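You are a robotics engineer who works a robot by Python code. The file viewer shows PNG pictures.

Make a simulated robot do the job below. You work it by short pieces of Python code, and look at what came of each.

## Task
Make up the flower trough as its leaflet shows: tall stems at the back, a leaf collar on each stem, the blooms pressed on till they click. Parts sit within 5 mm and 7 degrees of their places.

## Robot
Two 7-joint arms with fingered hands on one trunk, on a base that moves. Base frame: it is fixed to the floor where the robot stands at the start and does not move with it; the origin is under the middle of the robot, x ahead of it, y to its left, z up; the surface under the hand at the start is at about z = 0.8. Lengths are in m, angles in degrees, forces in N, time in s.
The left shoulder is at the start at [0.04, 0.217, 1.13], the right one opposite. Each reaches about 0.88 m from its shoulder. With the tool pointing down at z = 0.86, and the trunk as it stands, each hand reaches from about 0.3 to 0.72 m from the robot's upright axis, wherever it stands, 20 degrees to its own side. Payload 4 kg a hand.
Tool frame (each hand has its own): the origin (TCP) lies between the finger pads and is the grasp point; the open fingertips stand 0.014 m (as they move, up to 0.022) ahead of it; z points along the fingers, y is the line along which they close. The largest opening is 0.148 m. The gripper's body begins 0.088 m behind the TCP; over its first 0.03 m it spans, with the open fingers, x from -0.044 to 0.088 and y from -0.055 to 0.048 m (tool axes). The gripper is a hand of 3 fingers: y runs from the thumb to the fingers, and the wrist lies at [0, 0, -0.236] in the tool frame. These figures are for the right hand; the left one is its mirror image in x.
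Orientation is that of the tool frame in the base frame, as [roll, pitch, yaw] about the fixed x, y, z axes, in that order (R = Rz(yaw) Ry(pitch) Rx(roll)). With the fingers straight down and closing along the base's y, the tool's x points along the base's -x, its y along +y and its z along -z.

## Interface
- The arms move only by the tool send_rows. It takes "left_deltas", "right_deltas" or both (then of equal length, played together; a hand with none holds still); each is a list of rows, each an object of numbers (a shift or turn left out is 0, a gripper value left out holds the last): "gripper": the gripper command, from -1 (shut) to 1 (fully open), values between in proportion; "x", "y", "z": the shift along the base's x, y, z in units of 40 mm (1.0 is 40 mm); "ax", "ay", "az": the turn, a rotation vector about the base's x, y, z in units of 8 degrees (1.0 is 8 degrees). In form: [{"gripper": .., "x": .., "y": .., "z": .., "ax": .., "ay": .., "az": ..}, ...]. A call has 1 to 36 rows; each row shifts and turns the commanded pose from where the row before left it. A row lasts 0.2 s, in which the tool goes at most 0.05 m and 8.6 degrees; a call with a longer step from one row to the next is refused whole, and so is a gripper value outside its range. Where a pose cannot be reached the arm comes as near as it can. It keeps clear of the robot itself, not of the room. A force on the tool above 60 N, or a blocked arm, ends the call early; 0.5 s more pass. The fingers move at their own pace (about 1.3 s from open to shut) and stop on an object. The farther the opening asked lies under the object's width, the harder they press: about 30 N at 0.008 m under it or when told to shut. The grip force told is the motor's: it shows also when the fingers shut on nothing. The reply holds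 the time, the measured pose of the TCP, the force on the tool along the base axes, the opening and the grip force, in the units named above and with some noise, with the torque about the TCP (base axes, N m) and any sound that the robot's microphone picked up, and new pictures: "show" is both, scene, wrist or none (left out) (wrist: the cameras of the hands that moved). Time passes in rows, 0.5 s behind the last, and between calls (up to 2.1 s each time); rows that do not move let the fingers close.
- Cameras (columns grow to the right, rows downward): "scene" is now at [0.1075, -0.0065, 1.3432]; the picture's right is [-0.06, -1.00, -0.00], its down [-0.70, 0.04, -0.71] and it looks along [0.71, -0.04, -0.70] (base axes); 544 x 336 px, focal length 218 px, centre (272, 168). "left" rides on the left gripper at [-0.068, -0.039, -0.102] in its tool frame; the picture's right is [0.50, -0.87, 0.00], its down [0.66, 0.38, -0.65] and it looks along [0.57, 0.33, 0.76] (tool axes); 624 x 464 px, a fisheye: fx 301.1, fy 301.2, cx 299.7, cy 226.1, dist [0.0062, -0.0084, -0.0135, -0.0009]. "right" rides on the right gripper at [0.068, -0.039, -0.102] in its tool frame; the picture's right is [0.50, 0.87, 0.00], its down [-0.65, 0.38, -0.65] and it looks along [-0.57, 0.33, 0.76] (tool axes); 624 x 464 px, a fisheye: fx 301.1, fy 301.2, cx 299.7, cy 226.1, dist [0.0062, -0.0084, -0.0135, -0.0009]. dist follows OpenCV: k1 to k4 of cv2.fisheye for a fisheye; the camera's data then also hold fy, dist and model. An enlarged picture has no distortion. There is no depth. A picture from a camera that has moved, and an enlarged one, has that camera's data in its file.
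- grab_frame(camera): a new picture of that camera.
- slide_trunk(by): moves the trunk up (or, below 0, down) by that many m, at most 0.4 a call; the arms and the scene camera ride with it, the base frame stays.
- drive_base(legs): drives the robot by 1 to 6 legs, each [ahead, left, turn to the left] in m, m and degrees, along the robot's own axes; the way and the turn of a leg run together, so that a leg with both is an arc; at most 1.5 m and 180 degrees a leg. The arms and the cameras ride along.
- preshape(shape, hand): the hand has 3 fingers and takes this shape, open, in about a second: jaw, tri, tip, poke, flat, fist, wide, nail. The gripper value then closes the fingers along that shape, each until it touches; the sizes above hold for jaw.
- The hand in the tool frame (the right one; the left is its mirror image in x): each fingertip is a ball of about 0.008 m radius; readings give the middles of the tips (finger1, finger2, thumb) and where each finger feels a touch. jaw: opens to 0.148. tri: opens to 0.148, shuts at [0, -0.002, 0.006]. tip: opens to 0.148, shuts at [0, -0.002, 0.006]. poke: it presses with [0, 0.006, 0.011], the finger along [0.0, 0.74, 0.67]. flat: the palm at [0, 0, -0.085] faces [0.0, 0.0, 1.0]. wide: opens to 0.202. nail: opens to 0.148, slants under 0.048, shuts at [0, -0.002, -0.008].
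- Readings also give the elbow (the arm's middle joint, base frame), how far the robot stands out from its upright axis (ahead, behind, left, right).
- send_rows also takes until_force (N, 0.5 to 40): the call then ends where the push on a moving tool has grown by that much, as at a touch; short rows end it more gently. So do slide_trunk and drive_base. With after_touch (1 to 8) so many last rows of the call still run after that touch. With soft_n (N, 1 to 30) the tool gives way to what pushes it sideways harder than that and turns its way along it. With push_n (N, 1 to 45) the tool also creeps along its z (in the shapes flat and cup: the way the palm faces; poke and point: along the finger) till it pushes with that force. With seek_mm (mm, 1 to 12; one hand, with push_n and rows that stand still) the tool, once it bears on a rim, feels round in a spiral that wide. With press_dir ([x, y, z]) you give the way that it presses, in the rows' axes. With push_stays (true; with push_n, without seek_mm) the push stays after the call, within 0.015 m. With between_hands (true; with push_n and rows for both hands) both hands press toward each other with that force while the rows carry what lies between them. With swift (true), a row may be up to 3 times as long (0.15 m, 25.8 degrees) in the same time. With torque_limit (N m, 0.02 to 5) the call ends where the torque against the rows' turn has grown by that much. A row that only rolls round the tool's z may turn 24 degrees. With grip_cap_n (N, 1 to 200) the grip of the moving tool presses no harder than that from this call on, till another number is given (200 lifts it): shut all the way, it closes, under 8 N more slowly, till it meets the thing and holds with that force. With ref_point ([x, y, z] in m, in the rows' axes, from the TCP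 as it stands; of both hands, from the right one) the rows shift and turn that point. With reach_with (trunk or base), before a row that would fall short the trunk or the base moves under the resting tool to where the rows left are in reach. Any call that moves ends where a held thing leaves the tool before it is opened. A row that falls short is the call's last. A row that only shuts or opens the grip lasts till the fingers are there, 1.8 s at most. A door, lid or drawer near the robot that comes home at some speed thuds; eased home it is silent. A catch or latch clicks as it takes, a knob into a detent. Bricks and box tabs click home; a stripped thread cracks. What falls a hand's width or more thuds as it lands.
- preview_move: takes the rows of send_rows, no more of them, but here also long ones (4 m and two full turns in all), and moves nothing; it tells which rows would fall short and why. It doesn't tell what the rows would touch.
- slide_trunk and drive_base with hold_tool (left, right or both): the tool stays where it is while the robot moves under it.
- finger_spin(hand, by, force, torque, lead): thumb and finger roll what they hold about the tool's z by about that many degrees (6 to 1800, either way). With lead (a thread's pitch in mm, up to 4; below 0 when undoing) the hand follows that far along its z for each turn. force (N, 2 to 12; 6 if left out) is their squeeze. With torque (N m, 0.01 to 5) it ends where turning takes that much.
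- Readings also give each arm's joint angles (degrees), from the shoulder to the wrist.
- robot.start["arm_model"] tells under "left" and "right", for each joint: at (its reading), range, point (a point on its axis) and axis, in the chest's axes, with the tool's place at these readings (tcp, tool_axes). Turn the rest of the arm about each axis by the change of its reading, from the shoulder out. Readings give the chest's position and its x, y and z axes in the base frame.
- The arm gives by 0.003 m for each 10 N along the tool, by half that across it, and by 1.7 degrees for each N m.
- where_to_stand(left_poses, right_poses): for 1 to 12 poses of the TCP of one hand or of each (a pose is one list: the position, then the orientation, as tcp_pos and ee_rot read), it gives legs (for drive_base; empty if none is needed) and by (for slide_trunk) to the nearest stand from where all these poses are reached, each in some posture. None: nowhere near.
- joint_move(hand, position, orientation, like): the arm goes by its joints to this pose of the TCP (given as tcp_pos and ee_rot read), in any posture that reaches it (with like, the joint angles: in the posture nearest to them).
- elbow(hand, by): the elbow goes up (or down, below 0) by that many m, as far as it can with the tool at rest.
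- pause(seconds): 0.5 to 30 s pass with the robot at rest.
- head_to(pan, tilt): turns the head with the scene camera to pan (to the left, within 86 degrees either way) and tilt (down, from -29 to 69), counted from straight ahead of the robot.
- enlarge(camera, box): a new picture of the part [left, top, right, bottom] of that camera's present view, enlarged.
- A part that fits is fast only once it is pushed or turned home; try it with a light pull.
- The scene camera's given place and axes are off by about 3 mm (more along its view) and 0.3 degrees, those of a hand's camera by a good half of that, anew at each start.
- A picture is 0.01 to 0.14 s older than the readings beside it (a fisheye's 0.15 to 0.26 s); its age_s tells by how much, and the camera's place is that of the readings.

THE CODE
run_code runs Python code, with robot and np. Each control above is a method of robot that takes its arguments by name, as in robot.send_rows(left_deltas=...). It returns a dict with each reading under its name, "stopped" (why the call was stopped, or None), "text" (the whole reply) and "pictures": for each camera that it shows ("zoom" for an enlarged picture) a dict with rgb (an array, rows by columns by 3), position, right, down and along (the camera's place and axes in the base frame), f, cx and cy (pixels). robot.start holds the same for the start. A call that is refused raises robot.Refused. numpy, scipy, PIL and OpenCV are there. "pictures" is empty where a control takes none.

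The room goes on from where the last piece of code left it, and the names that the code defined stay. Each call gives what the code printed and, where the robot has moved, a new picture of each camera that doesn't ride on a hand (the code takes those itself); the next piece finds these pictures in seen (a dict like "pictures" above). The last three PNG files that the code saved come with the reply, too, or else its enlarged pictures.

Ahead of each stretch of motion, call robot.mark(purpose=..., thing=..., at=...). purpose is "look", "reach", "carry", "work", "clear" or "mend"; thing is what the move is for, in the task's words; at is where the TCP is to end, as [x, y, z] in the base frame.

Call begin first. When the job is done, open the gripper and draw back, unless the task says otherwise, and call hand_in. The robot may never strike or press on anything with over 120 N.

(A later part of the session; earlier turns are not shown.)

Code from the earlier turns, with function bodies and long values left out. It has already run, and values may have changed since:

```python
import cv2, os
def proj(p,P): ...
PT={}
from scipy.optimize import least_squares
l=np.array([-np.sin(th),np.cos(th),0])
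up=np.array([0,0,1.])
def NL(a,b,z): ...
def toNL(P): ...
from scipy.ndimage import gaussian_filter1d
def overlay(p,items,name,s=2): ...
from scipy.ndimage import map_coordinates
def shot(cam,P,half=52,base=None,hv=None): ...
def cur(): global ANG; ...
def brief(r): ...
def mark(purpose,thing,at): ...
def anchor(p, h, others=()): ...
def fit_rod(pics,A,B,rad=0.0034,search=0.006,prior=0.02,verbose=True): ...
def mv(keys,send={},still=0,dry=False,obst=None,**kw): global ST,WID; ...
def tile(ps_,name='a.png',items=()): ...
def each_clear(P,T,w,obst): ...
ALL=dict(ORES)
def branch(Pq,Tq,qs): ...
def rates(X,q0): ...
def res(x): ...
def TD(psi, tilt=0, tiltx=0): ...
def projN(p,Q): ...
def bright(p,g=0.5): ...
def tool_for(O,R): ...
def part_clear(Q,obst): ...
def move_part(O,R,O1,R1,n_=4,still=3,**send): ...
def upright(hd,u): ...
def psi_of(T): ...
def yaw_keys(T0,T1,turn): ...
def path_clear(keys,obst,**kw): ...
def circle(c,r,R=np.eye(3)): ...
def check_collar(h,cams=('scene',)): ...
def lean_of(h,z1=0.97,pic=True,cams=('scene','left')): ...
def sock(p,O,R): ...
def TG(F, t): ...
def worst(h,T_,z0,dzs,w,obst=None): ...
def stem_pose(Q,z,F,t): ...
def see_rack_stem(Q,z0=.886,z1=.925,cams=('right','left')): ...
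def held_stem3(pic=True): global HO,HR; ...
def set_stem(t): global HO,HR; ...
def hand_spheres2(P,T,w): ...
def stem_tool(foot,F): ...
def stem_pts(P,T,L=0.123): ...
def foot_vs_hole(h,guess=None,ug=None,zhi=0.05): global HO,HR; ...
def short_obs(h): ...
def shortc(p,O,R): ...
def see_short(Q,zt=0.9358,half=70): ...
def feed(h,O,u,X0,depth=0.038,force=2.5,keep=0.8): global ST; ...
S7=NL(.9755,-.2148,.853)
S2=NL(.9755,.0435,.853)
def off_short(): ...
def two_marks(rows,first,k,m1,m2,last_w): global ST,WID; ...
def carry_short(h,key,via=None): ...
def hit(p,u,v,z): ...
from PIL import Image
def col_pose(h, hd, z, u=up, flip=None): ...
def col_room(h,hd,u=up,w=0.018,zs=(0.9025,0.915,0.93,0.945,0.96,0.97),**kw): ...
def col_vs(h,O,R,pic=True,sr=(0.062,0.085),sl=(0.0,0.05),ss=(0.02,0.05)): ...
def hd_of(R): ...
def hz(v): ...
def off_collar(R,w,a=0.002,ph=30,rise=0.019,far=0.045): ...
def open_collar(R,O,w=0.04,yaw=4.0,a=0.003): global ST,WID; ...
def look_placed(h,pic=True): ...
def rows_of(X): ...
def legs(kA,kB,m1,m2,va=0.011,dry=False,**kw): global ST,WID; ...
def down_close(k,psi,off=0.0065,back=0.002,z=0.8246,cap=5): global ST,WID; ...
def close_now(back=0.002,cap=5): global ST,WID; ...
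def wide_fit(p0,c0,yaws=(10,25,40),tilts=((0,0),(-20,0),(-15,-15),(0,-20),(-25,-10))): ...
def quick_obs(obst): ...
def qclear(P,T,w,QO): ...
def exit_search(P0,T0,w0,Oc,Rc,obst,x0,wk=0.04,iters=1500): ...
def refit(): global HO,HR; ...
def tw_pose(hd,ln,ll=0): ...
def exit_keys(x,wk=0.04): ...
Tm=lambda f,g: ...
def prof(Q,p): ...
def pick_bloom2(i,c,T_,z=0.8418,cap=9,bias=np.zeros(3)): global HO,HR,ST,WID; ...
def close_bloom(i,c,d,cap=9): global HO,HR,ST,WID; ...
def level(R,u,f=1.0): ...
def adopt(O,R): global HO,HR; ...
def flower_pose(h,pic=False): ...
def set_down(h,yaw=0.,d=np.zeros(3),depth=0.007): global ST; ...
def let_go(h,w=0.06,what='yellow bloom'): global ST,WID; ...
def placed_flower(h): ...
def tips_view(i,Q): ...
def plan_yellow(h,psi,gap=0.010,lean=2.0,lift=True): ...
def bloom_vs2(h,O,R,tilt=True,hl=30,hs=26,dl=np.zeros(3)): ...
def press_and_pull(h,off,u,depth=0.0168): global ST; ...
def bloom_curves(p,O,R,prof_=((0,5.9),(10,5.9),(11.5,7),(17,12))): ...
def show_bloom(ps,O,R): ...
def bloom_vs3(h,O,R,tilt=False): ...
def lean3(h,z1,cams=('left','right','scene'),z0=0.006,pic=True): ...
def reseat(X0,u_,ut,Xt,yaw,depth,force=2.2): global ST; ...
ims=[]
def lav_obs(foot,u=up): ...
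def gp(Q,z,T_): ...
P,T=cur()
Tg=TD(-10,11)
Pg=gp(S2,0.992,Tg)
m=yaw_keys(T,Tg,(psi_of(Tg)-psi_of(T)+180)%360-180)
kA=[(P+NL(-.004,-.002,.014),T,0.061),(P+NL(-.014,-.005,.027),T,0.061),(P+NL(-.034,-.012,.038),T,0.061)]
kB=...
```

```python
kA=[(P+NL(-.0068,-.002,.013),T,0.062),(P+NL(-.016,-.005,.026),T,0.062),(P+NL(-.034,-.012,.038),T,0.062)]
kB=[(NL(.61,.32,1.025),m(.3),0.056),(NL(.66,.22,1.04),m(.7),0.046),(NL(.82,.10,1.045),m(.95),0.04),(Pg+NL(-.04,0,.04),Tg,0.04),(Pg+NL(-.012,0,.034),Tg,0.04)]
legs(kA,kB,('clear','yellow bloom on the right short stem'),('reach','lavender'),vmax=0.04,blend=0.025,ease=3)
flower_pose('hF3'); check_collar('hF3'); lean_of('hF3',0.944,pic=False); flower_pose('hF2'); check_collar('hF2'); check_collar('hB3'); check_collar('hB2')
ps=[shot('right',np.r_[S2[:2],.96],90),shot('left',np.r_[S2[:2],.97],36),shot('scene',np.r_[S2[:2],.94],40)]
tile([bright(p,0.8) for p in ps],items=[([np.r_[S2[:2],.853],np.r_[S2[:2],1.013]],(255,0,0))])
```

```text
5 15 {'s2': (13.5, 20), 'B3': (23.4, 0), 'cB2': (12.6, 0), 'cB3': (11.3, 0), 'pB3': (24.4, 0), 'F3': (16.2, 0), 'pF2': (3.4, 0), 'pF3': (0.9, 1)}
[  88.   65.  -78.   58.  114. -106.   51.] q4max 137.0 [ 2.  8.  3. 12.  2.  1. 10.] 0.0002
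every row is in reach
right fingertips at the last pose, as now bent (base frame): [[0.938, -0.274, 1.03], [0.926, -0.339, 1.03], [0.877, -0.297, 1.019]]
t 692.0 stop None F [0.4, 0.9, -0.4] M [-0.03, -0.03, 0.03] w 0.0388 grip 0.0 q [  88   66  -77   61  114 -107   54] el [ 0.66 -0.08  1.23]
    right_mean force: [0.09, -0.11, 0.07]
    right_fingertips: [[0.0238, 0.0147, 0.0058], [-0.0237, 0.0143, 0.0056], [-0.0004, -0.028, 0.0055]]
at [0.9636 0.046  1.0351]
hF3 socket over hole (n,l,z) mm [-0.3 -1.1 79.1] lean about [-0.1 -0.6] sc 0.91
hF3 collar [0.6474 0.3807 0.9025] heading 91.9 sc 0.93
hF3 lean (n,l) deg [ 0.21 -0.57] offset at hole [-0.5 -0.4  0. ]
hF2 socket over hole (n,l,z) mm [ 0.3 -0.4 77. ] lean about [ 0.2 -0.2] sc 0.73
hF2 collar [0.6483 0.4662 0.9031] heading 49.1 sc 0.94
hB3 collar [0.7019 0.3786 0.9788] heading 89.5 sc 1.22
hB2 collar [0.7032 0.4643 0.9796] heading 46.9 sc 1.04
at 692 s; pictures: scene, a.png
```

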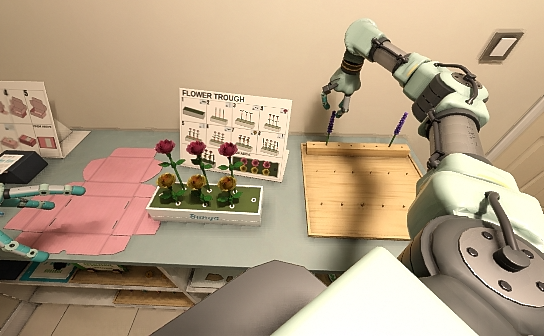

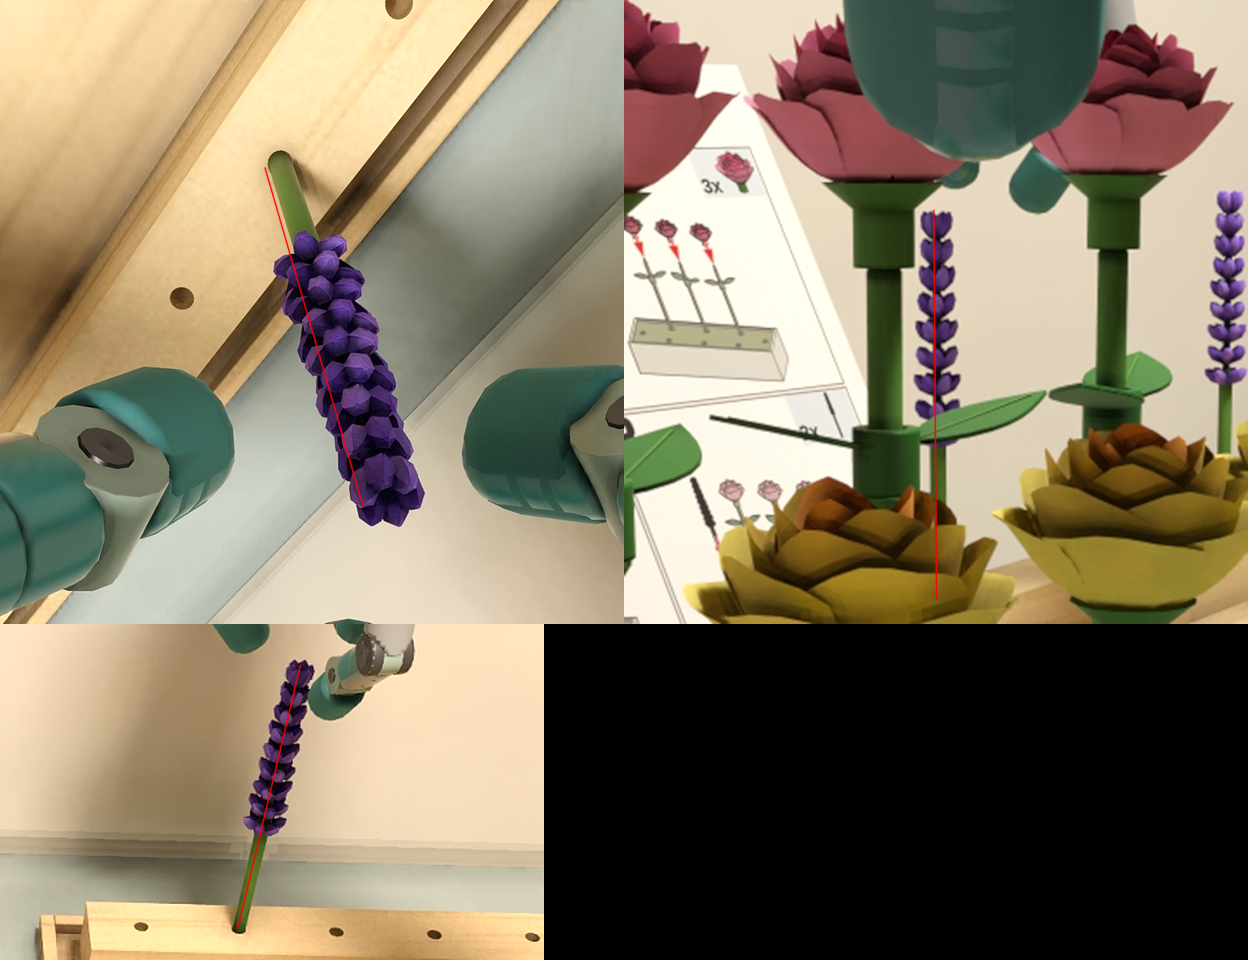

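```python
def cam_shift(p,pts,uvs):
    def f(x):
        q=dict(p); q['position']=p['position']+x*1e-3; return np.concatenate([np.array(proj(q,Q))-uv for Q,uv in zip(pts,uvs)])
    s=least_squares(f,np.zeros(3)); print('camera shift (n,l,z) mm',toNL(s.x).round(1),'resid px',s.fun.round(1)); return s.x*1e-3
pr=ps[0]
sh=cam_shift(pr,[np.r_[S2[:2],.853],np.r_[S2[:2],1.0105],np.r_[S2[:2],.853]-l*0.05166,np.r_[S2[:2],.853]+l*0.05166],[(279,161),(387,491),(182,298),(399,6)])
P,T=cur(); print('tips middle to spike (n,l)',(toNL(np.r_[S2[:2],0]-(P+sh+T[:,2]*0.006))*1e3)[:2].round(1),'z',(P+sh)[2])
```

```text
camera shift (n,l,z) mm [-3.3 -3.6  0.3] resid px [ 1.4  2.8 -0.3  0.3  1.  -1.3 -1.7 -1.9]
tips middle to spike (n,l) [14.   0.8] z 1.0353636215281774
at 692 s; pictures: none, as the robot has not moved
```

```python
Pg=P+NL(0.0133,0,-0.037)
mark('reach','lavender',Pg)
mv([(P+NL(.011,0,-.018),Tg,0.036),(Pg,Tg,0.034)],vmax=0.012,ease=2,blend=0.01,still=2)
P,T=cur(); C_=P+T[:,2]*0.006
ps=[shot('right',C_-up*0.02,90),shot('left',C_,14),shot('scene',C_,16)]
tile([bright(p,0.8) for p in ps],items=[([C_-up*0.14,C_+up*0.02],(255,0,0)),([C_],(255,255,0))])
```

```text
rows 7 at [0.9754 0.0435 0.9954] err mm [-1.5 -2.5 -2.7]
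t 693.4 stop None F [-0.1, -1.3, 0.0] M [-0.03, -0.01, 0.02] w 0.0338 grip 0.1 q [  84   63  -76   55  111 -102   48] el [ 0.67 -0.07  1.21]
    right_mean force: [0.12, -0.17, -0.04]
    right_fingertips: [[0.0227, 0.0121, 0.0064], [-0.0227, 0.0135, 0.0059], [0.0001, -0.0251, 0.0054]]
at 693 s; pictures: scene, a.png
```

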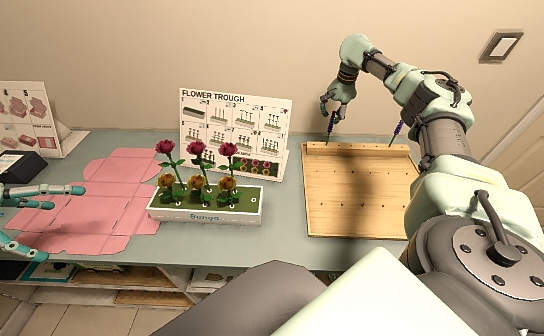

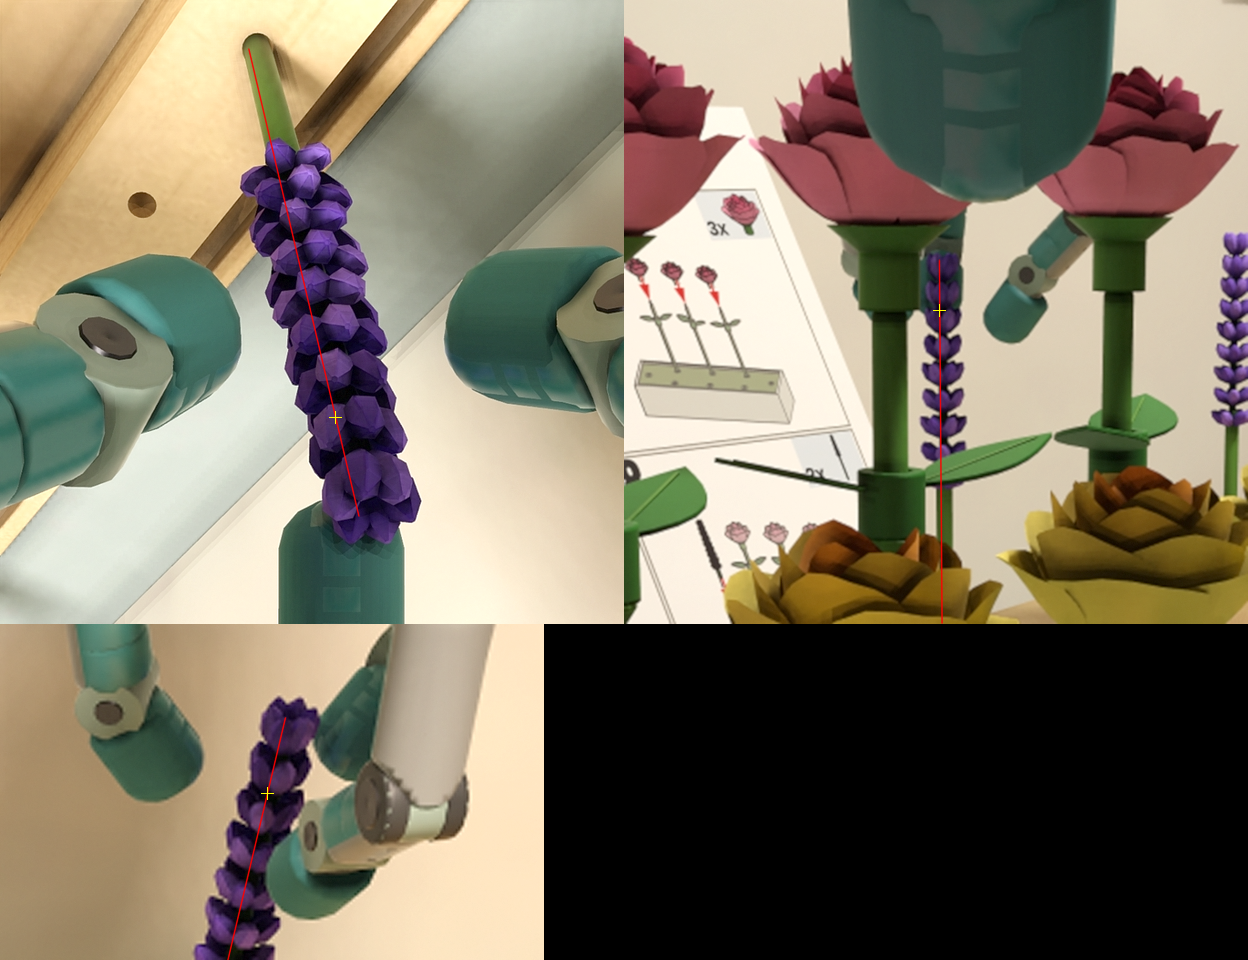

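```python
d=(T@np.array([0.0005,0.0009,0])); d[2]=0
ST=robot.send_rows(right_deltas=[dict(gripper=-1.0,x=float(d[0]/.04),y=float(d[1]/.04)),{},{},{}],grip_cap_n=6); WID=0.; brief(ST)
P,T=cur(); C_=P+T[:,2]*0.006; print(toNL(C_))
ps=[shot('right',C_-up*0.02,90),shot('left',C_-up*0.02,24),shot('scene',C_-up*0.06,44)]
tile([bright(p,0.8) for p in ps],items=[([np.r_[S2[:2],.853],np.r_[S2[:2],1.013]],(255,0,0))])
```

```text
t 694.8 stop None F [-1.0, -0.4, 0.1] M [0.01, 0.0, 0.0] w 0.0093 grip 6.2 q [  84   63  -76   55  111 -102   48] el [ 0.67 -0.07  1.21]
    right_mean force: [-0.29, 0.31, 0.27]
    right_fingertips: [[0.0111, 0.0073, 0.0061], [-0.0125, 0.0074, 0.0055], [-0.0001, -0.0113, 0.0064]]
    right_touch: [[0.0062, 0.0045, 0.0062], [-0.0076, 0.0054, 0.0061], [-0.0003, -0.006, 0.0071]]
[0.9762 0.0444 0.9919]
at 695 s; pictures: scene, a.png
```

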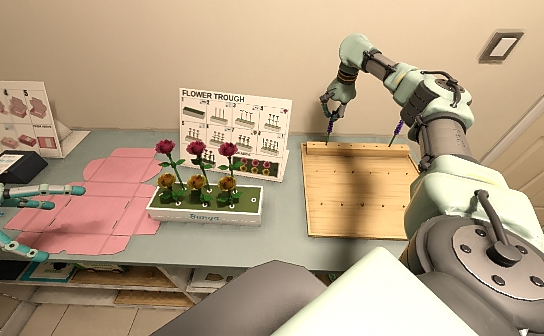

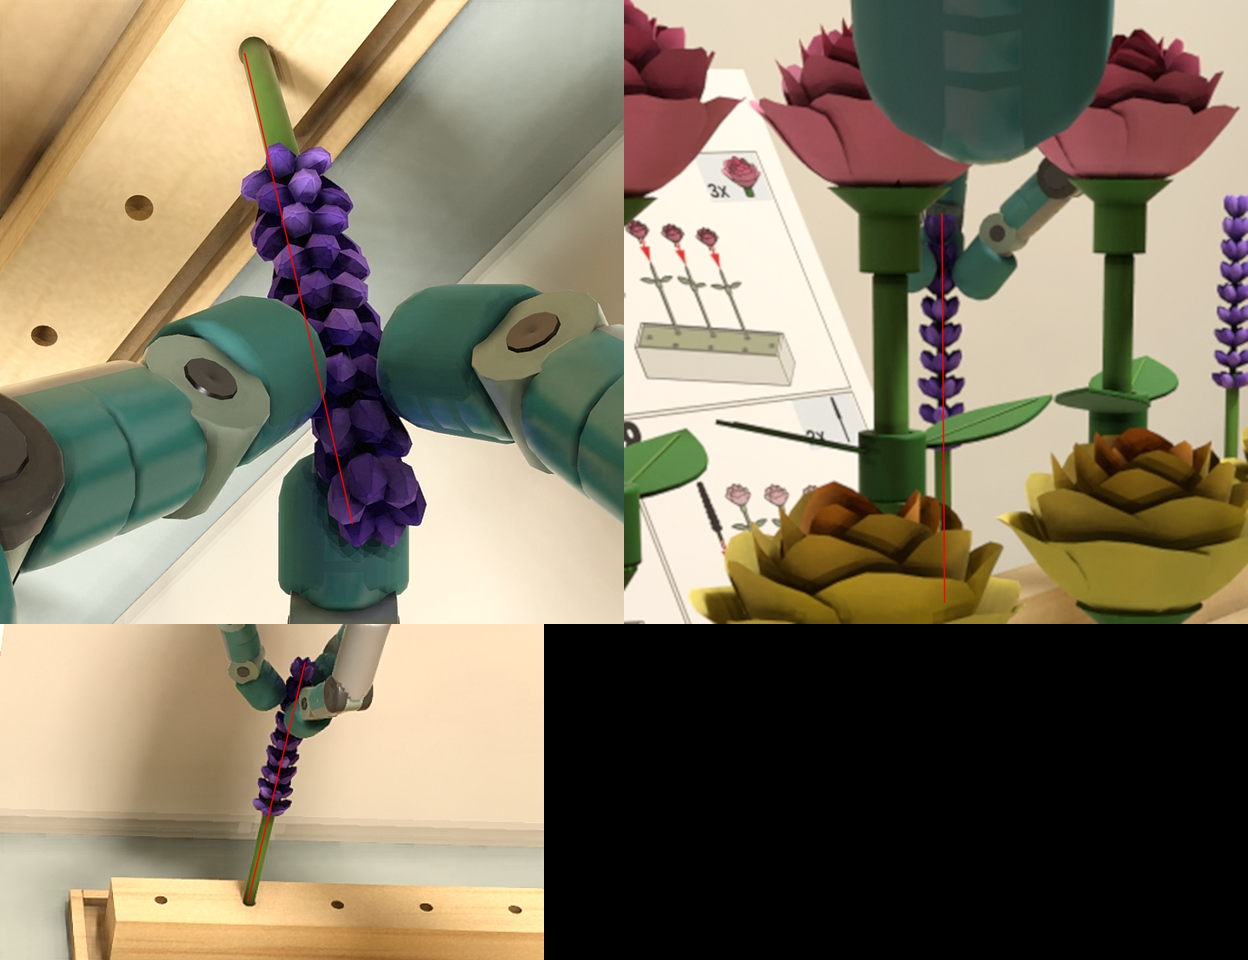

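```python
del ALL['s2']
HO=T.T@(np.r_[C_[:2],0.817]-P); HR=T.T@upright(psi_of(T)+90,up)
mark('carry','lavender into the left end hole',P+up*0.06)
ST=robot.send_rows(right_deltas=[dict(z=s/.04) for s in (.003,.005,.006,.006,.007,.007,.008,.008,.006,.004)]+[{},{}],until_force=4.0); brief(ST)
def held_lav(cams=('right','scene'),pic=True,search=0.012):
    global HO,HR
    P,T=cur(); O=P+T@HO; u=T@HR[:,2]; ps=[shot(c,O+u*0.06,{'right':70,'scene':40,'left':50}[c]) for c in cams]
    A,B=fit_rod(ps,O+u*0.008,O+u*0.09,search=search); u2=(B-A)/np.linalg.norm(B-A); O2=A-u2*0.008
    print('foot',toNL(O2),'lean',np.degrees(toNL(u2)[:2]).round(1),'axis in tool',(T.T@u2).round(3))
    if pic: tile([bright(p,0.8) for p in ps],items=[([O2,O2+u2*0.196],(255,0,0)),([O2],(0,0,255)),([O2+u2*0.104],(0,0,255))])
    return O2,u2
O2,u2=held_lav()
```

```text
t 697.8 stop None F [-0.3, -0.3, 0.4] M [-0.02, 0.0, -0.01] w 0.0099 grip 5.4 q [  91   62  -76   52  114 -112   52] el [ 0.67 -0.06  1.24]
    right_mean force: [0.2, -0.29, 0.21]
    right_fingertips: [[0.0111, 0.0073, 0.0061], [-0.0125, 0.0074, 0.0055], [-0.0001, -0.0113, 0.0064]]
    right_touch: [[0.0072, 0.0037, 0.006], [-0.0078, 0.0052, 0.0066], [0.0008, -0.0046, 0.007]]
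    [('right', 'r3.55', 'sc0.46', 'w0.42', [0.0, 0.0]), ('scene', 'r3.30', 'sc2.15', 'w1.00', [-0.0, -0.0])]
foot [0.9839 0.0419 0.8755] lean [-1.   0.5] axis in tool [ 0.007  0.169 -0.986]
at 698 s; pictures: scene, a.png
```

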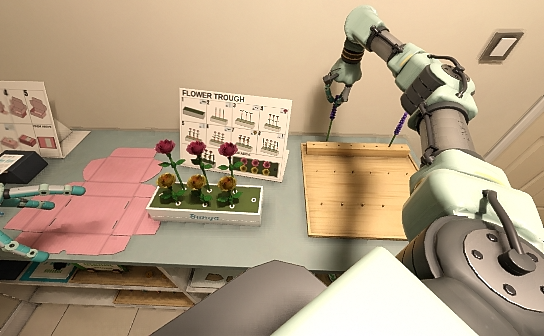

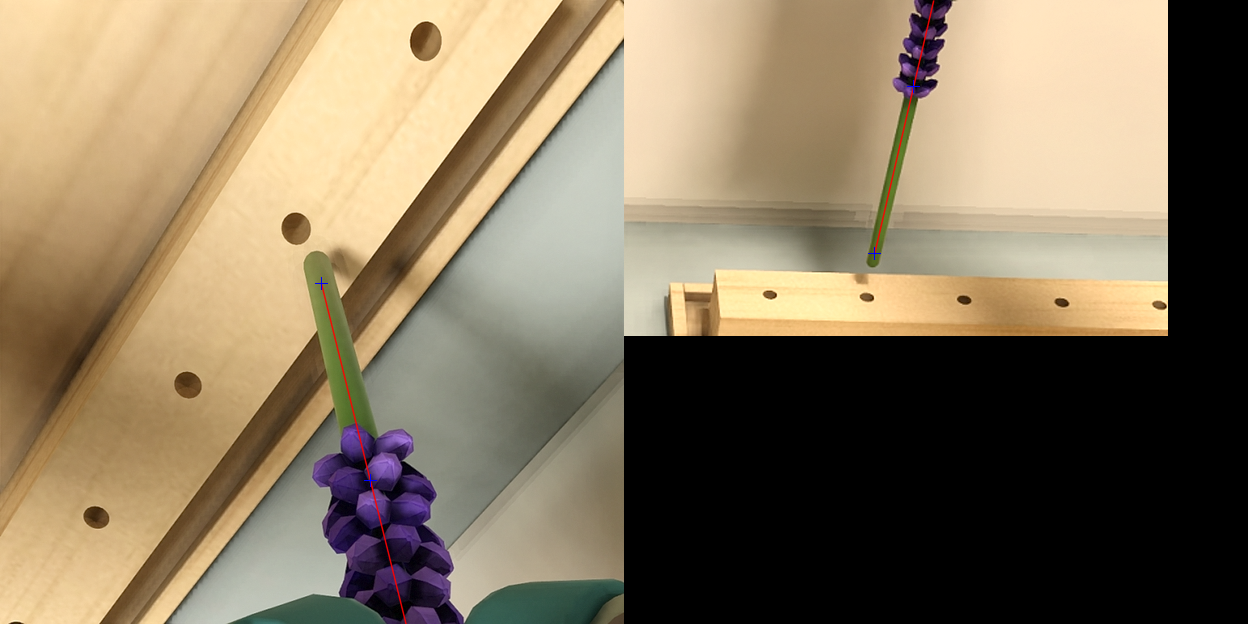

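```python
P,T=cur(); C_=P+T[:,2]*0.006; LL=0.1815
def set_lav(u2):
    global HO,HR
    P,T=cur(); e_=T.T@u2; x=np.array([1.,0,0]); x-=e_*(x@e_); x/=np.linalg.norm(x); HR=np.c_[x,np.cross(e_,x),e_]; HO=np.array([0.0003,0.001,0.006])-e_*LL
uu=up+NL(-0.022,0.005,0); set_lav(uu/np.linalg.norm(uu))
def lav_pts(P,T): return np.array([P+T@(HO+HR[:,2]*s) for s in np.linspace(0,0.203,42)])
h='hL'; Pt,Tt=tool_for(PT[h]+up*0.012,upright(36+90,up)); m=yaw_keys(T,Tt,(psi_of(Tt)-psi_of(T)+180)%360-180); print(toNL(Pt),psi_of(Tt))
keys=[(P+NL(-.02,0,.012),T),(NL(.80,.12,1.08),m(.15)),(NL(.655,.24,1.085),m(.45)),(NL(.585,.34,1.085),m(.65)),(NL(.58,.55,1.085),m(.9)),(Pt+NL(-.05,.008,.012),Tt),(Pt+NL(-.012,.002,.004),Tt),(Pt,Tt)]
WID=0.012; X=path_clear(keys,ALL,vmax=0.036,blend=0.03,ease=3); WID=0.; Q,rt,e=rates(X,ST['right_joint angles']); print(Q[::3].round(),Q[:,3].max(),rt.round(),e)
print([part_clear(lav_pts(x[0],x[1]),ALL) for x in X])
print(robot.preview_move(right_deltas=[{k:v for k,v in r.items() if k!='gripper'} for r in rows_of(X)])['text'])
print('down',{k:v for k,v in each_clear(Pt-up*0.048,Tt,0.012,ALL).items() if v<40},'open',{k:v for k,v in each_clear(Pt-up*0.048,Tt,0.03,ALL).items() if v<40})
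```

```text
[0.6784 0.6149 1.0685] 35.958551441082285
26 rows {'pB1': (25.0, 26)}
[[  91.   61.  -75.   50.  114. -112.   50.]
 [  92.   70.  -77.   76.  120. -116.   67.]
 [  95.   75.  -80.  102.  127. -119.   86.]
 [  98.   71.  -82.  119.  132. -120.  101.]
 [ 101.   60.  -84.  129.  134. -118.  114.]
 [ 101.   43.  -85.  129.  133. -115.  121.]
 [  98.   27.  -83.  113.  130. -116.  114.]
 [  95.   12.  -81.   90.  126. -118.  102.]
 [  91.   -0.  -73.   56.  117. -119.   74.]] 130.1885037258619 [ 2.  6.  3. 12.  4.  2. 10.] 0.0001413448497779739
[(16, 'rack'), (22, 'rack'), (29, 'rack'), (49, 'rack'), (77, 'floor'), (77, 'tray'), (74, 'tray'), (73, 'tray'), (75, 'tray'), (83, 'tray'), (96, 'tray'), (75, 'trough'), (53, 'trough'), (32, 'trough'), (26, 'trough'), (34, 'trough'), (36, 'pF3'), (38, 'pF3'), (42, 'trough'), (39, 'pF2'), (44, 'trough'), (41, 'pF1'), (31, 'pF1'), (22, 'trough'), (18, 'trough'), (12, 'trough'), (9, 'trough')]
every row is in reach
right fingertips at the last pose, as now bent (base frame): [[0.853, 0.347, 1.063], [0.867, 0.327, 1.063], [0.845, 0.327, 1.06]]
down {'cB1': 22.2, 'pB1': 21.4, 'pF1': 32.0} open {'cB1': 21.5, 'pB1': 22.5, 'pF1': 26.1}
at 698 s; pictures: scene
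```

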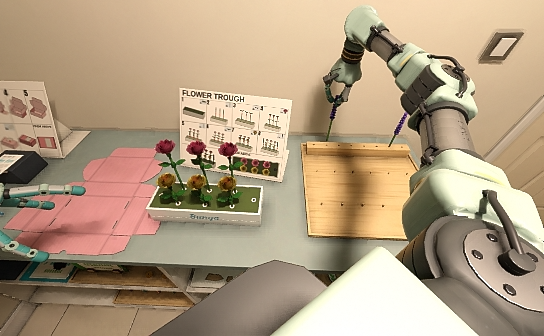

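```python
mark('carry','lavender into the left end hole',Pt)
mv(keys,vmax=0.036,blend=0.03,ease=3,still=3)
def lav_vs_hole(h,cams=('scene','left','right'),search=0.008):
    P,T=cur(); O=P+T@HO; u=T@HR[:,2]; H=PT[h]; ps=[]
    for cam in cams:
        p=shot(cam,H+up*0.04,{'scene':34,'left':64,'right':50}[cam]); a_=anchor(p,h,[k for k in PT if k[0]=='h' and k!=h]); print('   anchor',cam,None if a_ is None else (toNL(a_['shift'])*1e3).round(1)); ps.append(a_ or p)
    A,B=fit_rod(ps,O+u*0.007,O+u*0.07,search=search); u2=(B-A)/np.linalg.norm(B-A)
    p=ps[cams.index('left')]; ss=np.arange(-0.016,0.004,0.0001); uv=projN(p,A+ss[:,None]*u2); im=np.sqrt(np.asarray(p['rgb']).astype(np.float32)); pr=np.array([map_coordinates(im[...,k],[uv[:,1],uv[:,0]],order=1) for k in range(3)])
    gr=np.linalg.norm(gaussian_filter1d(pr,2,axis=1,order=1),axis=0); i=len(ss)-1-int(np.argmax((gr>0.6*gr.max())[::-1])); O2=A+u2*(ss[max(i-2,0)]+0.0008)
    X0=A+u2*(H[2]-A[2])/u2[2]; print('   foot above mouth %.1f mm'%((O2[2]-H[2])*1e3),'lean',np.degrees(toNL(u2)[:2]).round(1),'axis at mouth (n,l) mm',(toNL(X0-H)*1e3).round(2),'foot',(toNL(O2-H)*1e3).round(2))
    tile([bright(p,0.8) for p in ps],items=[([O2,B],(255,0,0)),([O2],(255,255,0)),([H],(0,0,255))]); return O2,u2,X0
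O2,u2,X0=lav_vs_hole(h)
```

```text
rows 29 at [0.6758 0.6179 1.0683] err mm [-2.7  3.  -0.2]
t 704.5 stop None F [0.0, 0.8, -0.2] M [0.01, 0.0, 0.0] w 0.0093 grip 6.0 q [  91    1  -74   53  116 -117   68] el [0.61 0.31 1.25]
    right_mean force: [0.08, -0.11, -0.24]
    right_fingertips: [[0.0108, 0.007, 0.0061], [-0.0125, 0.0074, 0.0055], [-0.0001, -0.0113, 0.0064]]
    right_touch: [[0.0068, 0.0037, 0.0061], [-0.0081, 0.0051, 0.006], [0.0003, -0.0052, 0.0073]]
   anchor scene [0.3 0.2 0.3]
   anchor left [-0.1  0.3 -0.5]
   anchor right [ 1.4 -2.3  0.3]
    [('scene', 'r3.35', 'sc1.81', 'w1.00', [-0.16, -0.16]), ('left', 'r3.35', 'sc2.14', 'w1.00', [-0.11, -0.11]), ('right', 'r3.55', 'sc0.44', 'w0.92', [0.44, 0.4])]
   foot above mouth 5.9 mm lean [-0.2 -1.9] axis at mouth (n,l) mm [0.62 8.35 0.  ] foot [0.6  8.15 5.88]
at 705 s; pictures: scene, a.png
```

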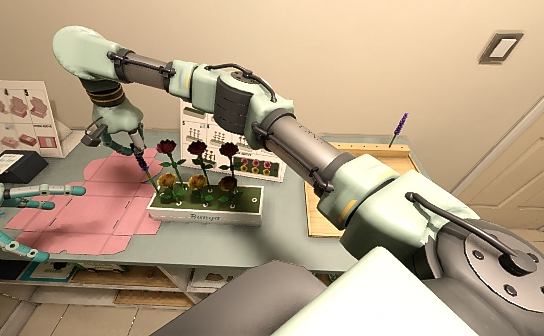

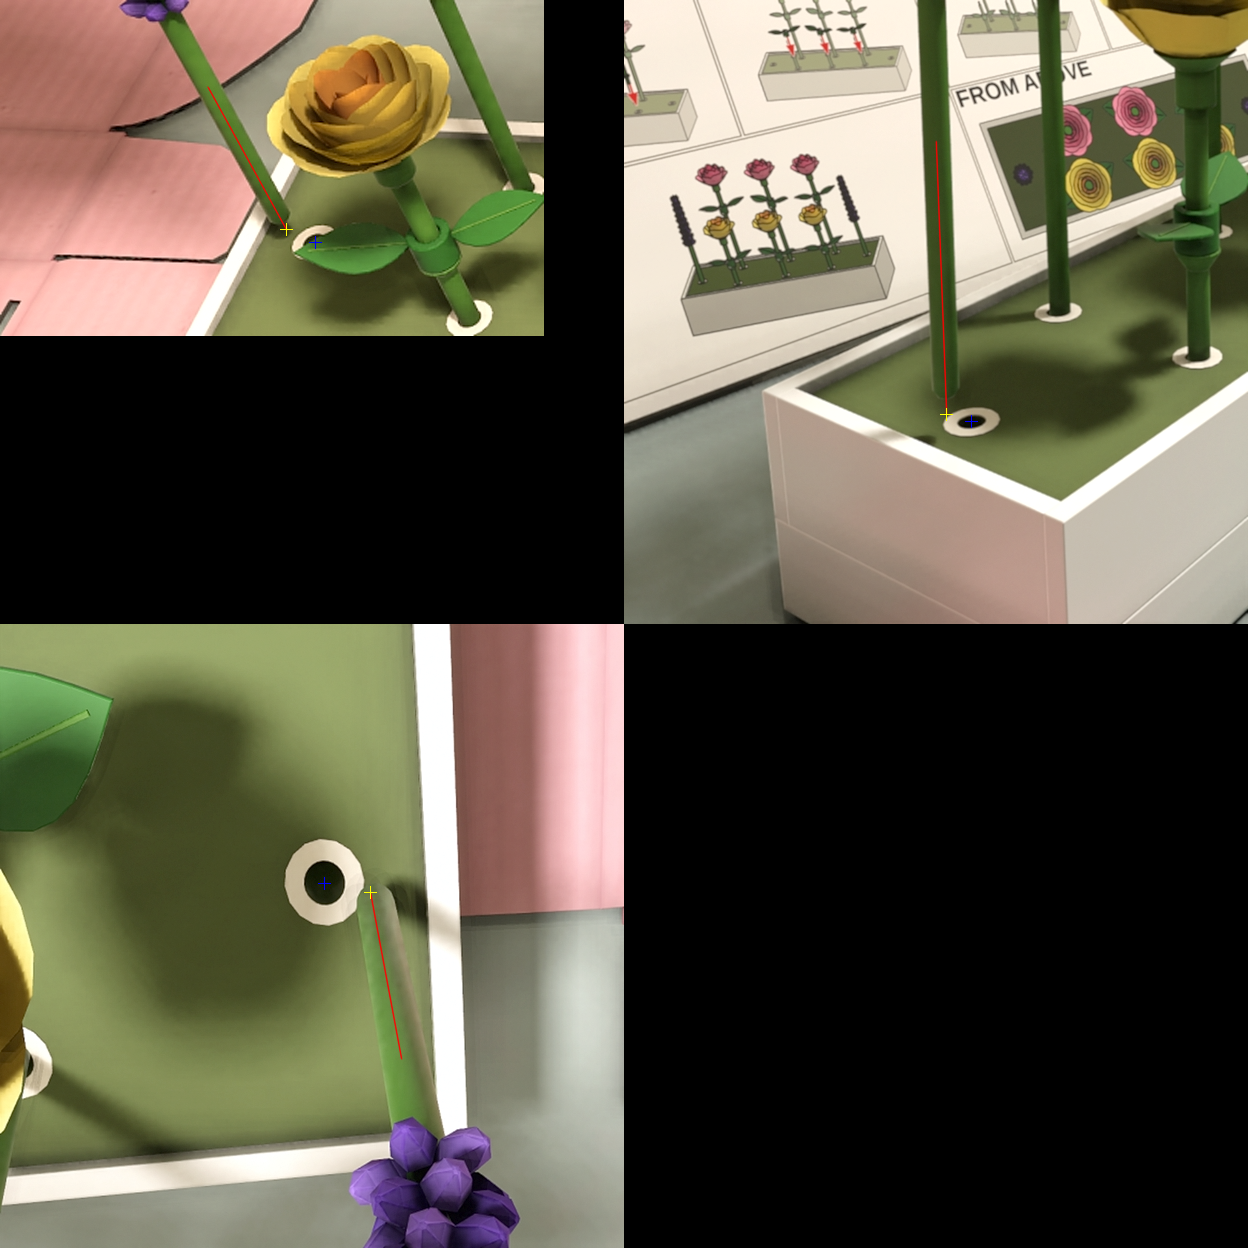

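```python
Of_=X0+u2*0.011; P,T=cur(); R_=upright(psi_of(T)+90,u2); adopt(Of_,R_)
move_part(Of_,R_,PT[h]+up*0.0045,level(R_,up),n_=4,still=3)
P,T=cur(); adopt(PT[h]+up*0.0045,level(R_,up))
O2,u2,X0=lav_vs_hole(h,search=0.006)
```

```text
at [0.6774 0.6157 1.0629] err mm [ 1.3 -1.1  1. ] deg [-0.03 -0.31 -0.07]
t 706.0 stop None F [0.7, -0.4, 0.9] M [-0.03, 0.0, -0.03] w 0.0093 grip 6.7 q [  91    0  -75   50  116 -118   68] el [0.6  0.31 1.24]
    right_mean force: [0.09, 0.0, 0.0]
    right_fingertips: [[0.0124, 0.007, 0.0055], [-0.0125, 0.0074, 0.0055], [-0.0001, -0.0113, 0.0064]]
    right_touch: [[0.0067, 0.0041, 0.0061], [-0.0067, 0.0053, 0.0065], [-0.0002, -0.005, 0.0061]]
   anchor scene [0.2 0.1 0.2]
   anchor left [-0.1  0.2 -0.4]
   anchor right [ 0.  -2.4 -0.1]
    [('scene', 'r3.35', 'sc1.76', 'w1.00', [0.06, 0.03]), ('left', 'r3.30', 'sc1.92', 'w1.00', [0.04, 0.02]), ('right', 'r3.55', 'sc1.01', 'w0.86', [-0.09, -0.05])]
   foot above mouth 2.0 mm lean [-0.2 -0. ] axis at mouth (n,l) mm [1.31 0.1  0.  ] foot [1.31 0.1  2.  ]
at 706 s; pictures: scene, a.png
```

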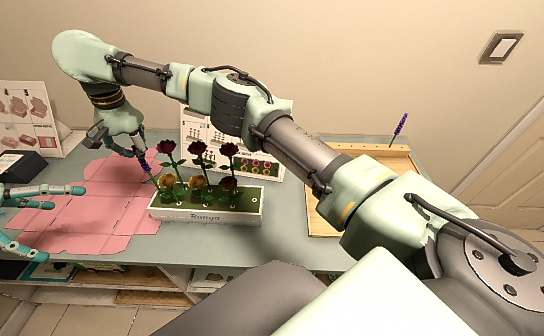

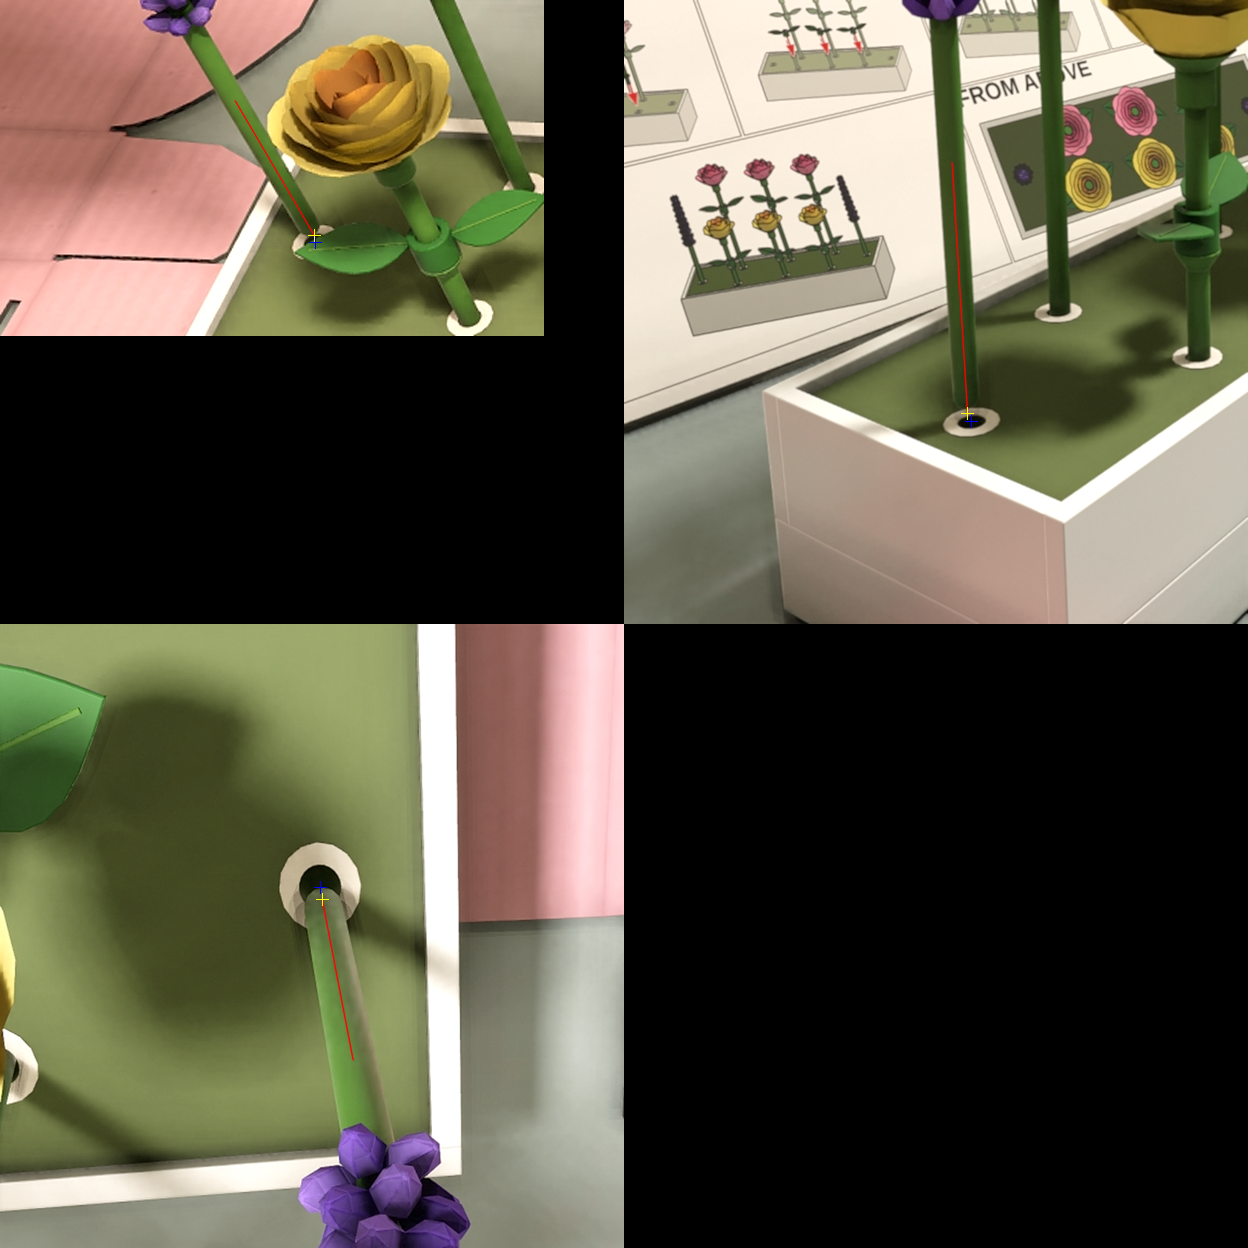

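```python
mark('carry','lavender into the left end hole',cur()[0]-up*0.04)
feed(h,X0+u2*0.004,u2,X0,depth=0.039,force=2.5)
X0,u_=lean3(h,0.932)
pl=shot('left',PT[h]+up*0.075,100); 
def spike_base(h):
    p=shot('left',PT[h]+up*0.04,64); p=anchor(p,h,[k for k in PT if k[0]=='h' and k!=h]) or p; zs=np.arange(0.90,0.96,0.0002); uv=projN(p,np.c_[0*zs+PT[h][0],0*zs+PT[h][1],zs]); im=np.asarray(p['rgb']).astype(float)
    pur=np.array([map_coordinates(im[...,2]-im[...,1],[uv[:,1],uv[:,0]+d],order=1) for d in (-6,0,6)]).max(0); return zs[np.argmax(pur>8)]
print('spike begins at',spike_base(h))
```

```text
moved [-0.8 -1.  -5.5] depth 1.5
t 707.7 stop stopped in row 6 (right hand): the force on the tool changed by as much as was asked; the commanded pose now lies on the row's line, as far along as the tool got F [-1.3, 0.6, 2.3] M [-0.04, -0.01, -0.01] w 0.0093 grip 6.1 q [  91    0  -75   50  115 -117   68] el [0.6  0.32 1.24]
    right_fingertips: [[0.0109, 0.0072, 0.006], [-0.0125, 0.0074, 0.0055], [-0.0001, -0.0113, 0.0064]]
    right_touch: [[0.0071, 0.0039, 0.0056], [-0.0074, 0.006, 0.0055], [-0.0007, -0.0047, 0.0066]]
    stopped in row 6 (right hand): the force on the tool changed by as much as was asked; the commanded pose now lies on the row's line, as far along as the tool got
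   left [-0.2  0.2 -0.5]
   right [ 1.4 -1.3  0.4]
   scene [0.4 0.  0.3]
    [('left', 'r3.40', 'sc1.47', 'w1.00', [0.0, 0.06]), ('right', 'r3.55', 'sc1.16', 'w0.83', [-0.0, -0.14]), ('scene', 'r3.35', 'sc1.87', 'w1.00', [-0.0, 0.08])]
hL lean (n,l) deg [0.03 0.29] offset at hole [ 1.5 -0.4  0. ]
spike begins at 0.9
at 708 s; pictures: scene, a.png
```

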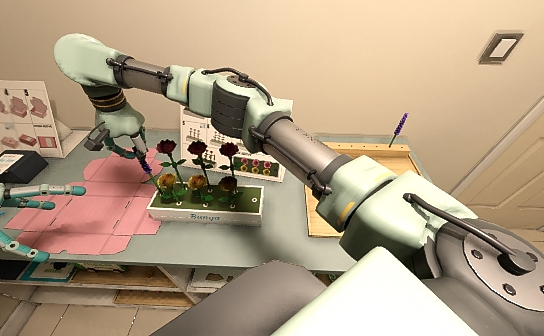

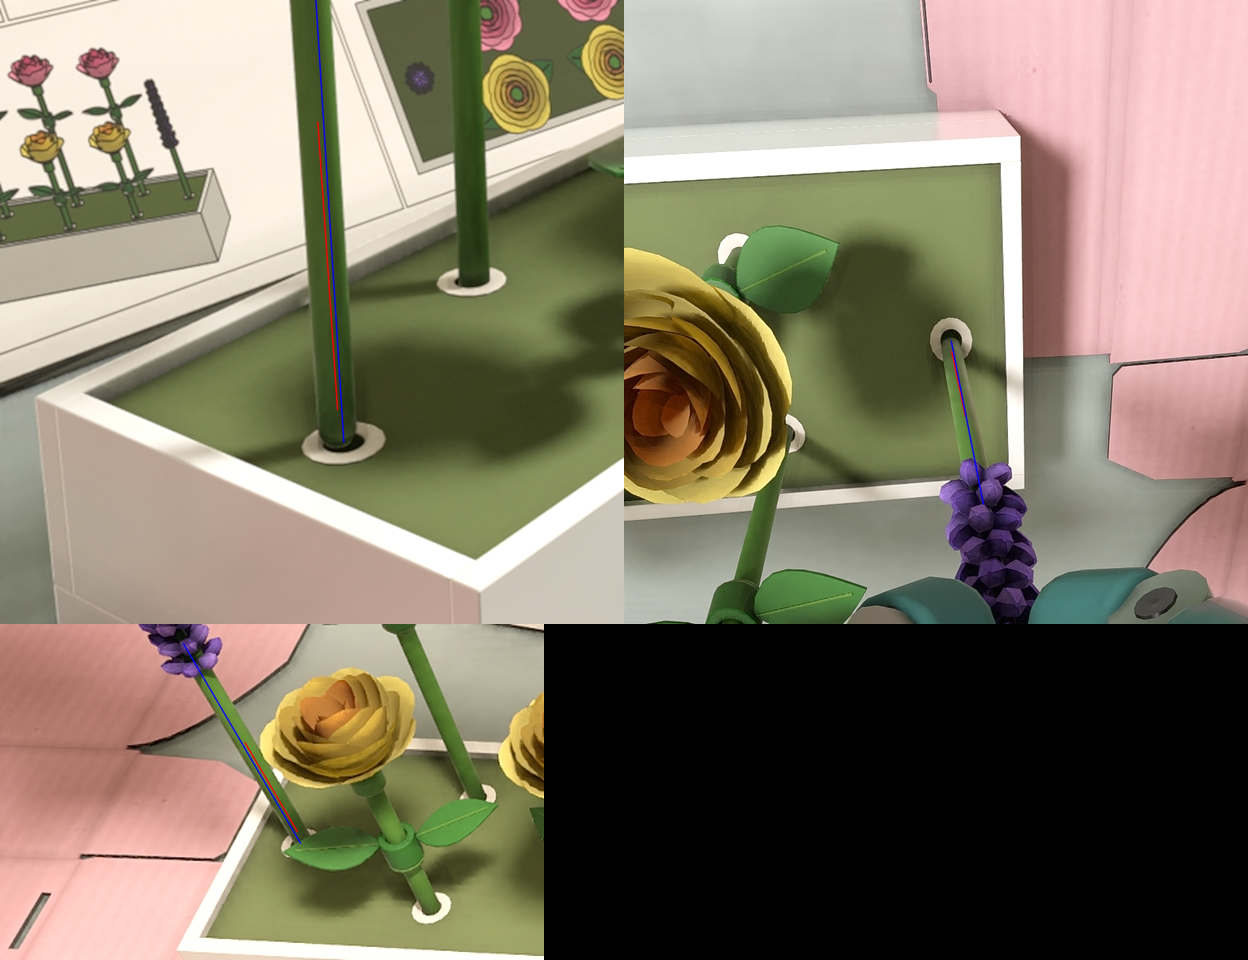

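```python
mark('mend','lavender foot that caught on the rim of the hole',cur()[0]+NL(-.002,0,.001))
d1=NL(-0.001,0.0002,0.0022)/.04; d2=NL(-0.0008,0.0001,0)/.04
ST=robot.send_rows(right_deltas=[dict(x=float(d1[0]),y=float(d1[1]),z=float(d1[2])),dict(x=float(d2[0]),y=float(d2[1])),{},{}]); brief(ST)
X0,u_=lean3(h,0.932)
```

```text
t 708.6 stop None F [0.0, -0.3, -0.2] M [0.01, 0.01, 0.0] w 0.009 grip 6.2 q [  91    0  -75   51  116 -117   68] el [0.6  0.31 1.24]
    right_mean force: [0.04, -0.07, -0.18]
    right_fingertips: [[0.0109, 0.0072, 0.006], [-0.0125, 0.0074, 0.0055], [-0.0001, -0.0113, 0.0064]]
    right_touch: [[0.007, 0.0039, 0.0062], [-0.0065, 0.0042, 0.0058], [-0.0002, -0.0059, 0.0074]]
   left [-0.1  0.3 -0.5]
   right [ 0.7 -1.1  0.2]
   scene [0.4 0.  0.3]
    [('left', 'r3.40', 'sc1.45', 'w1.00', [-0.01, 0.02]), ('right', 'r3.55', 'sc1.05', 'w0.86', [0.03, -0.04]), ('scene', 'r3.35', 'sc1.87', 'w1.00', [-0.02, 0.03])]
hL lean (n,l) deg [ 0.13 -0.18] offset at hole [-0.9  1.4  0. ]
at 709 s; pictures: scene, a.png
```

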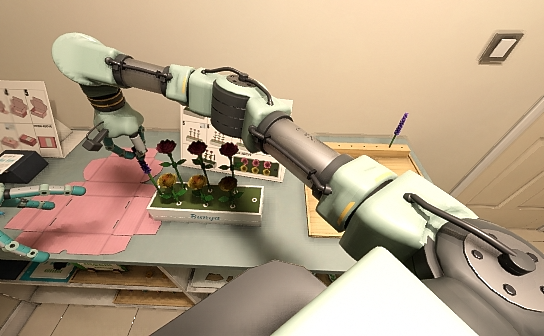

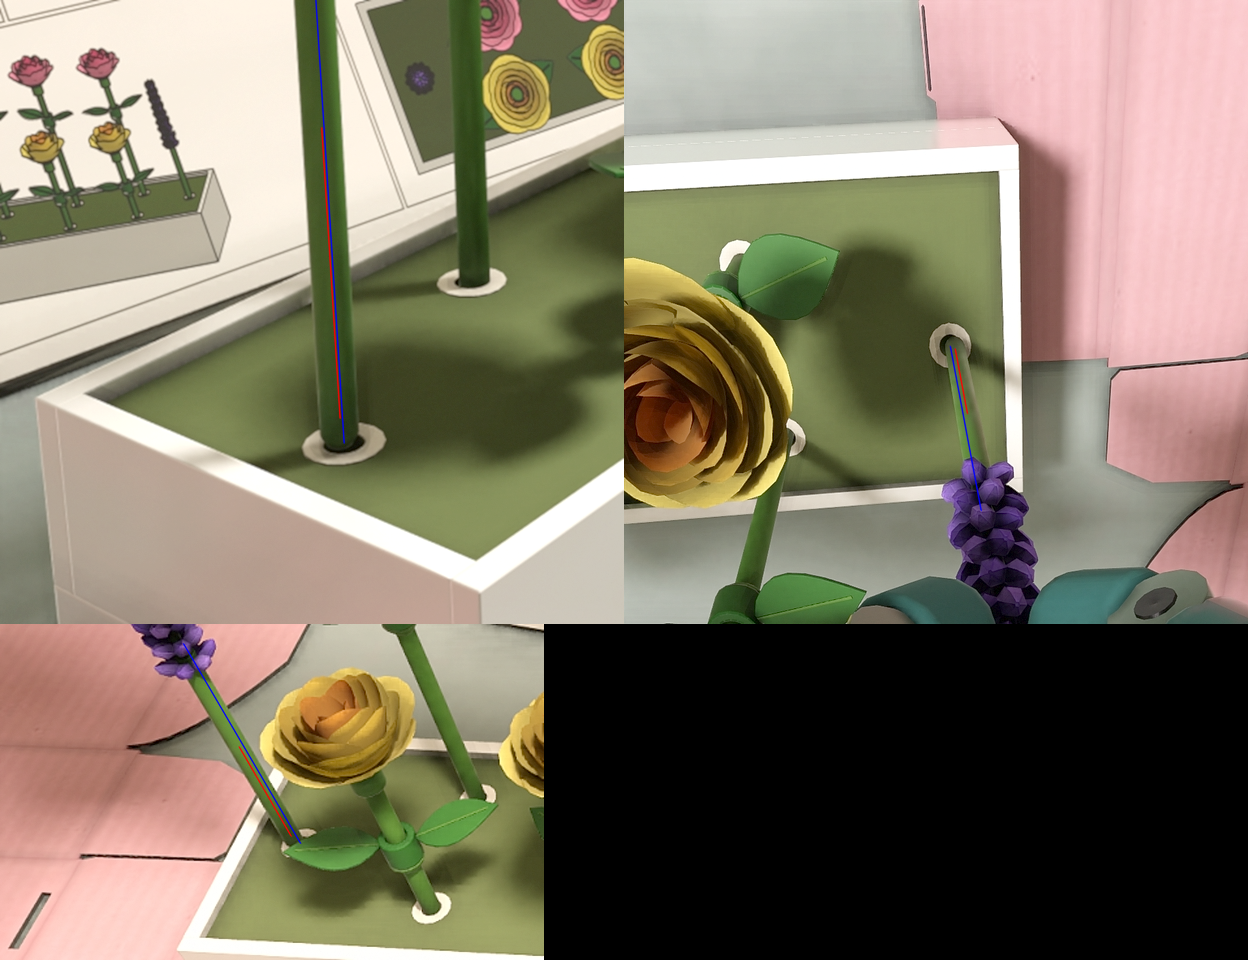

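```python
def feed2(corr,depth,force=2.2,first=0.006,bias=np.zeros(3)):
    global ST
    P,_=cur(); ds=[corr-up*0.0005]+[-up*0.0015]*int(round(first/0.0015)); z=0.0005+0.0015*int(round(first/0.0015)); k=0
    while z<depth-1e-6:
        s=min(0.005 if z<depth-0.01 else 0.002,depth-z); ds.append(-up*s+(bias/3 if k<3 else 0)); z+=s; k+=1
    ST=robot.send_rows(right_deltas=[dict(x=float(d[0]/.04),y=float(d[1]/.04),z=float(d[2]/.04)) for d in ds],until_force=force); P1,_=cur(); print('moved',(toNL(P1-P)*1e3).round(1)); brief(ST)
mark('carry','lavender into the left end hole',cur()[0]-up*0.037)
feed2(NL(0.0003,-0.0005,0),0.0405)
X0,u_=lean3(h,0.928)
```

```text
moved [ -0.1  -1.  -36.2]
t 712.2 stop stopped in row 15 (right hand): the force on the tool changed by as much as was asked; the commanded pose now lies on the row's line, as far along as the tool got F [0.0, -0.4, 2.4] M [-0.02, -0.01, -0.01] w 0.009 grip 6.0 q [  87    1  -75   53  111 -114   67] el [0.6  0.31 1.22]
    right_fingertips: [[0.0109, 0.0072, 0.006], [-0.0125, 0.0074, 0.0055], [-0.0001, -0.0113, 0.0064]]
    right_touch: [[0.0071, 0.0041, 0.0065], [-0.0085, 0.005, 0.0061], [-0.0001, -0.0044, 0.0074]]
    stopped in row 15 (right hand): the force on the tool changed by as much as was asked; the commanded pose now lies on the row's line, as far along as the tool got
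   left [-0.2  0.  -0.3]
   right [-0.3 -1.5 -0.2]
   scene [0.3 0.  0.2]
    [('left', 'r3.40', 'sc1.41', 'w1.00', [-0.0, 0.05]), ('right', 'r3.55', 'sc1.02', 'w0.93', [0.0, -0.09]), ('scene', 'r3.35', 'sc1.71', 'w1.00', [0.0, 0.06])]
hL lean (n,l) deg [-0.09 -0.31] offset at hole [-0.8  0.4  0. ]
at 712 s; pictures: scene, a.png
```

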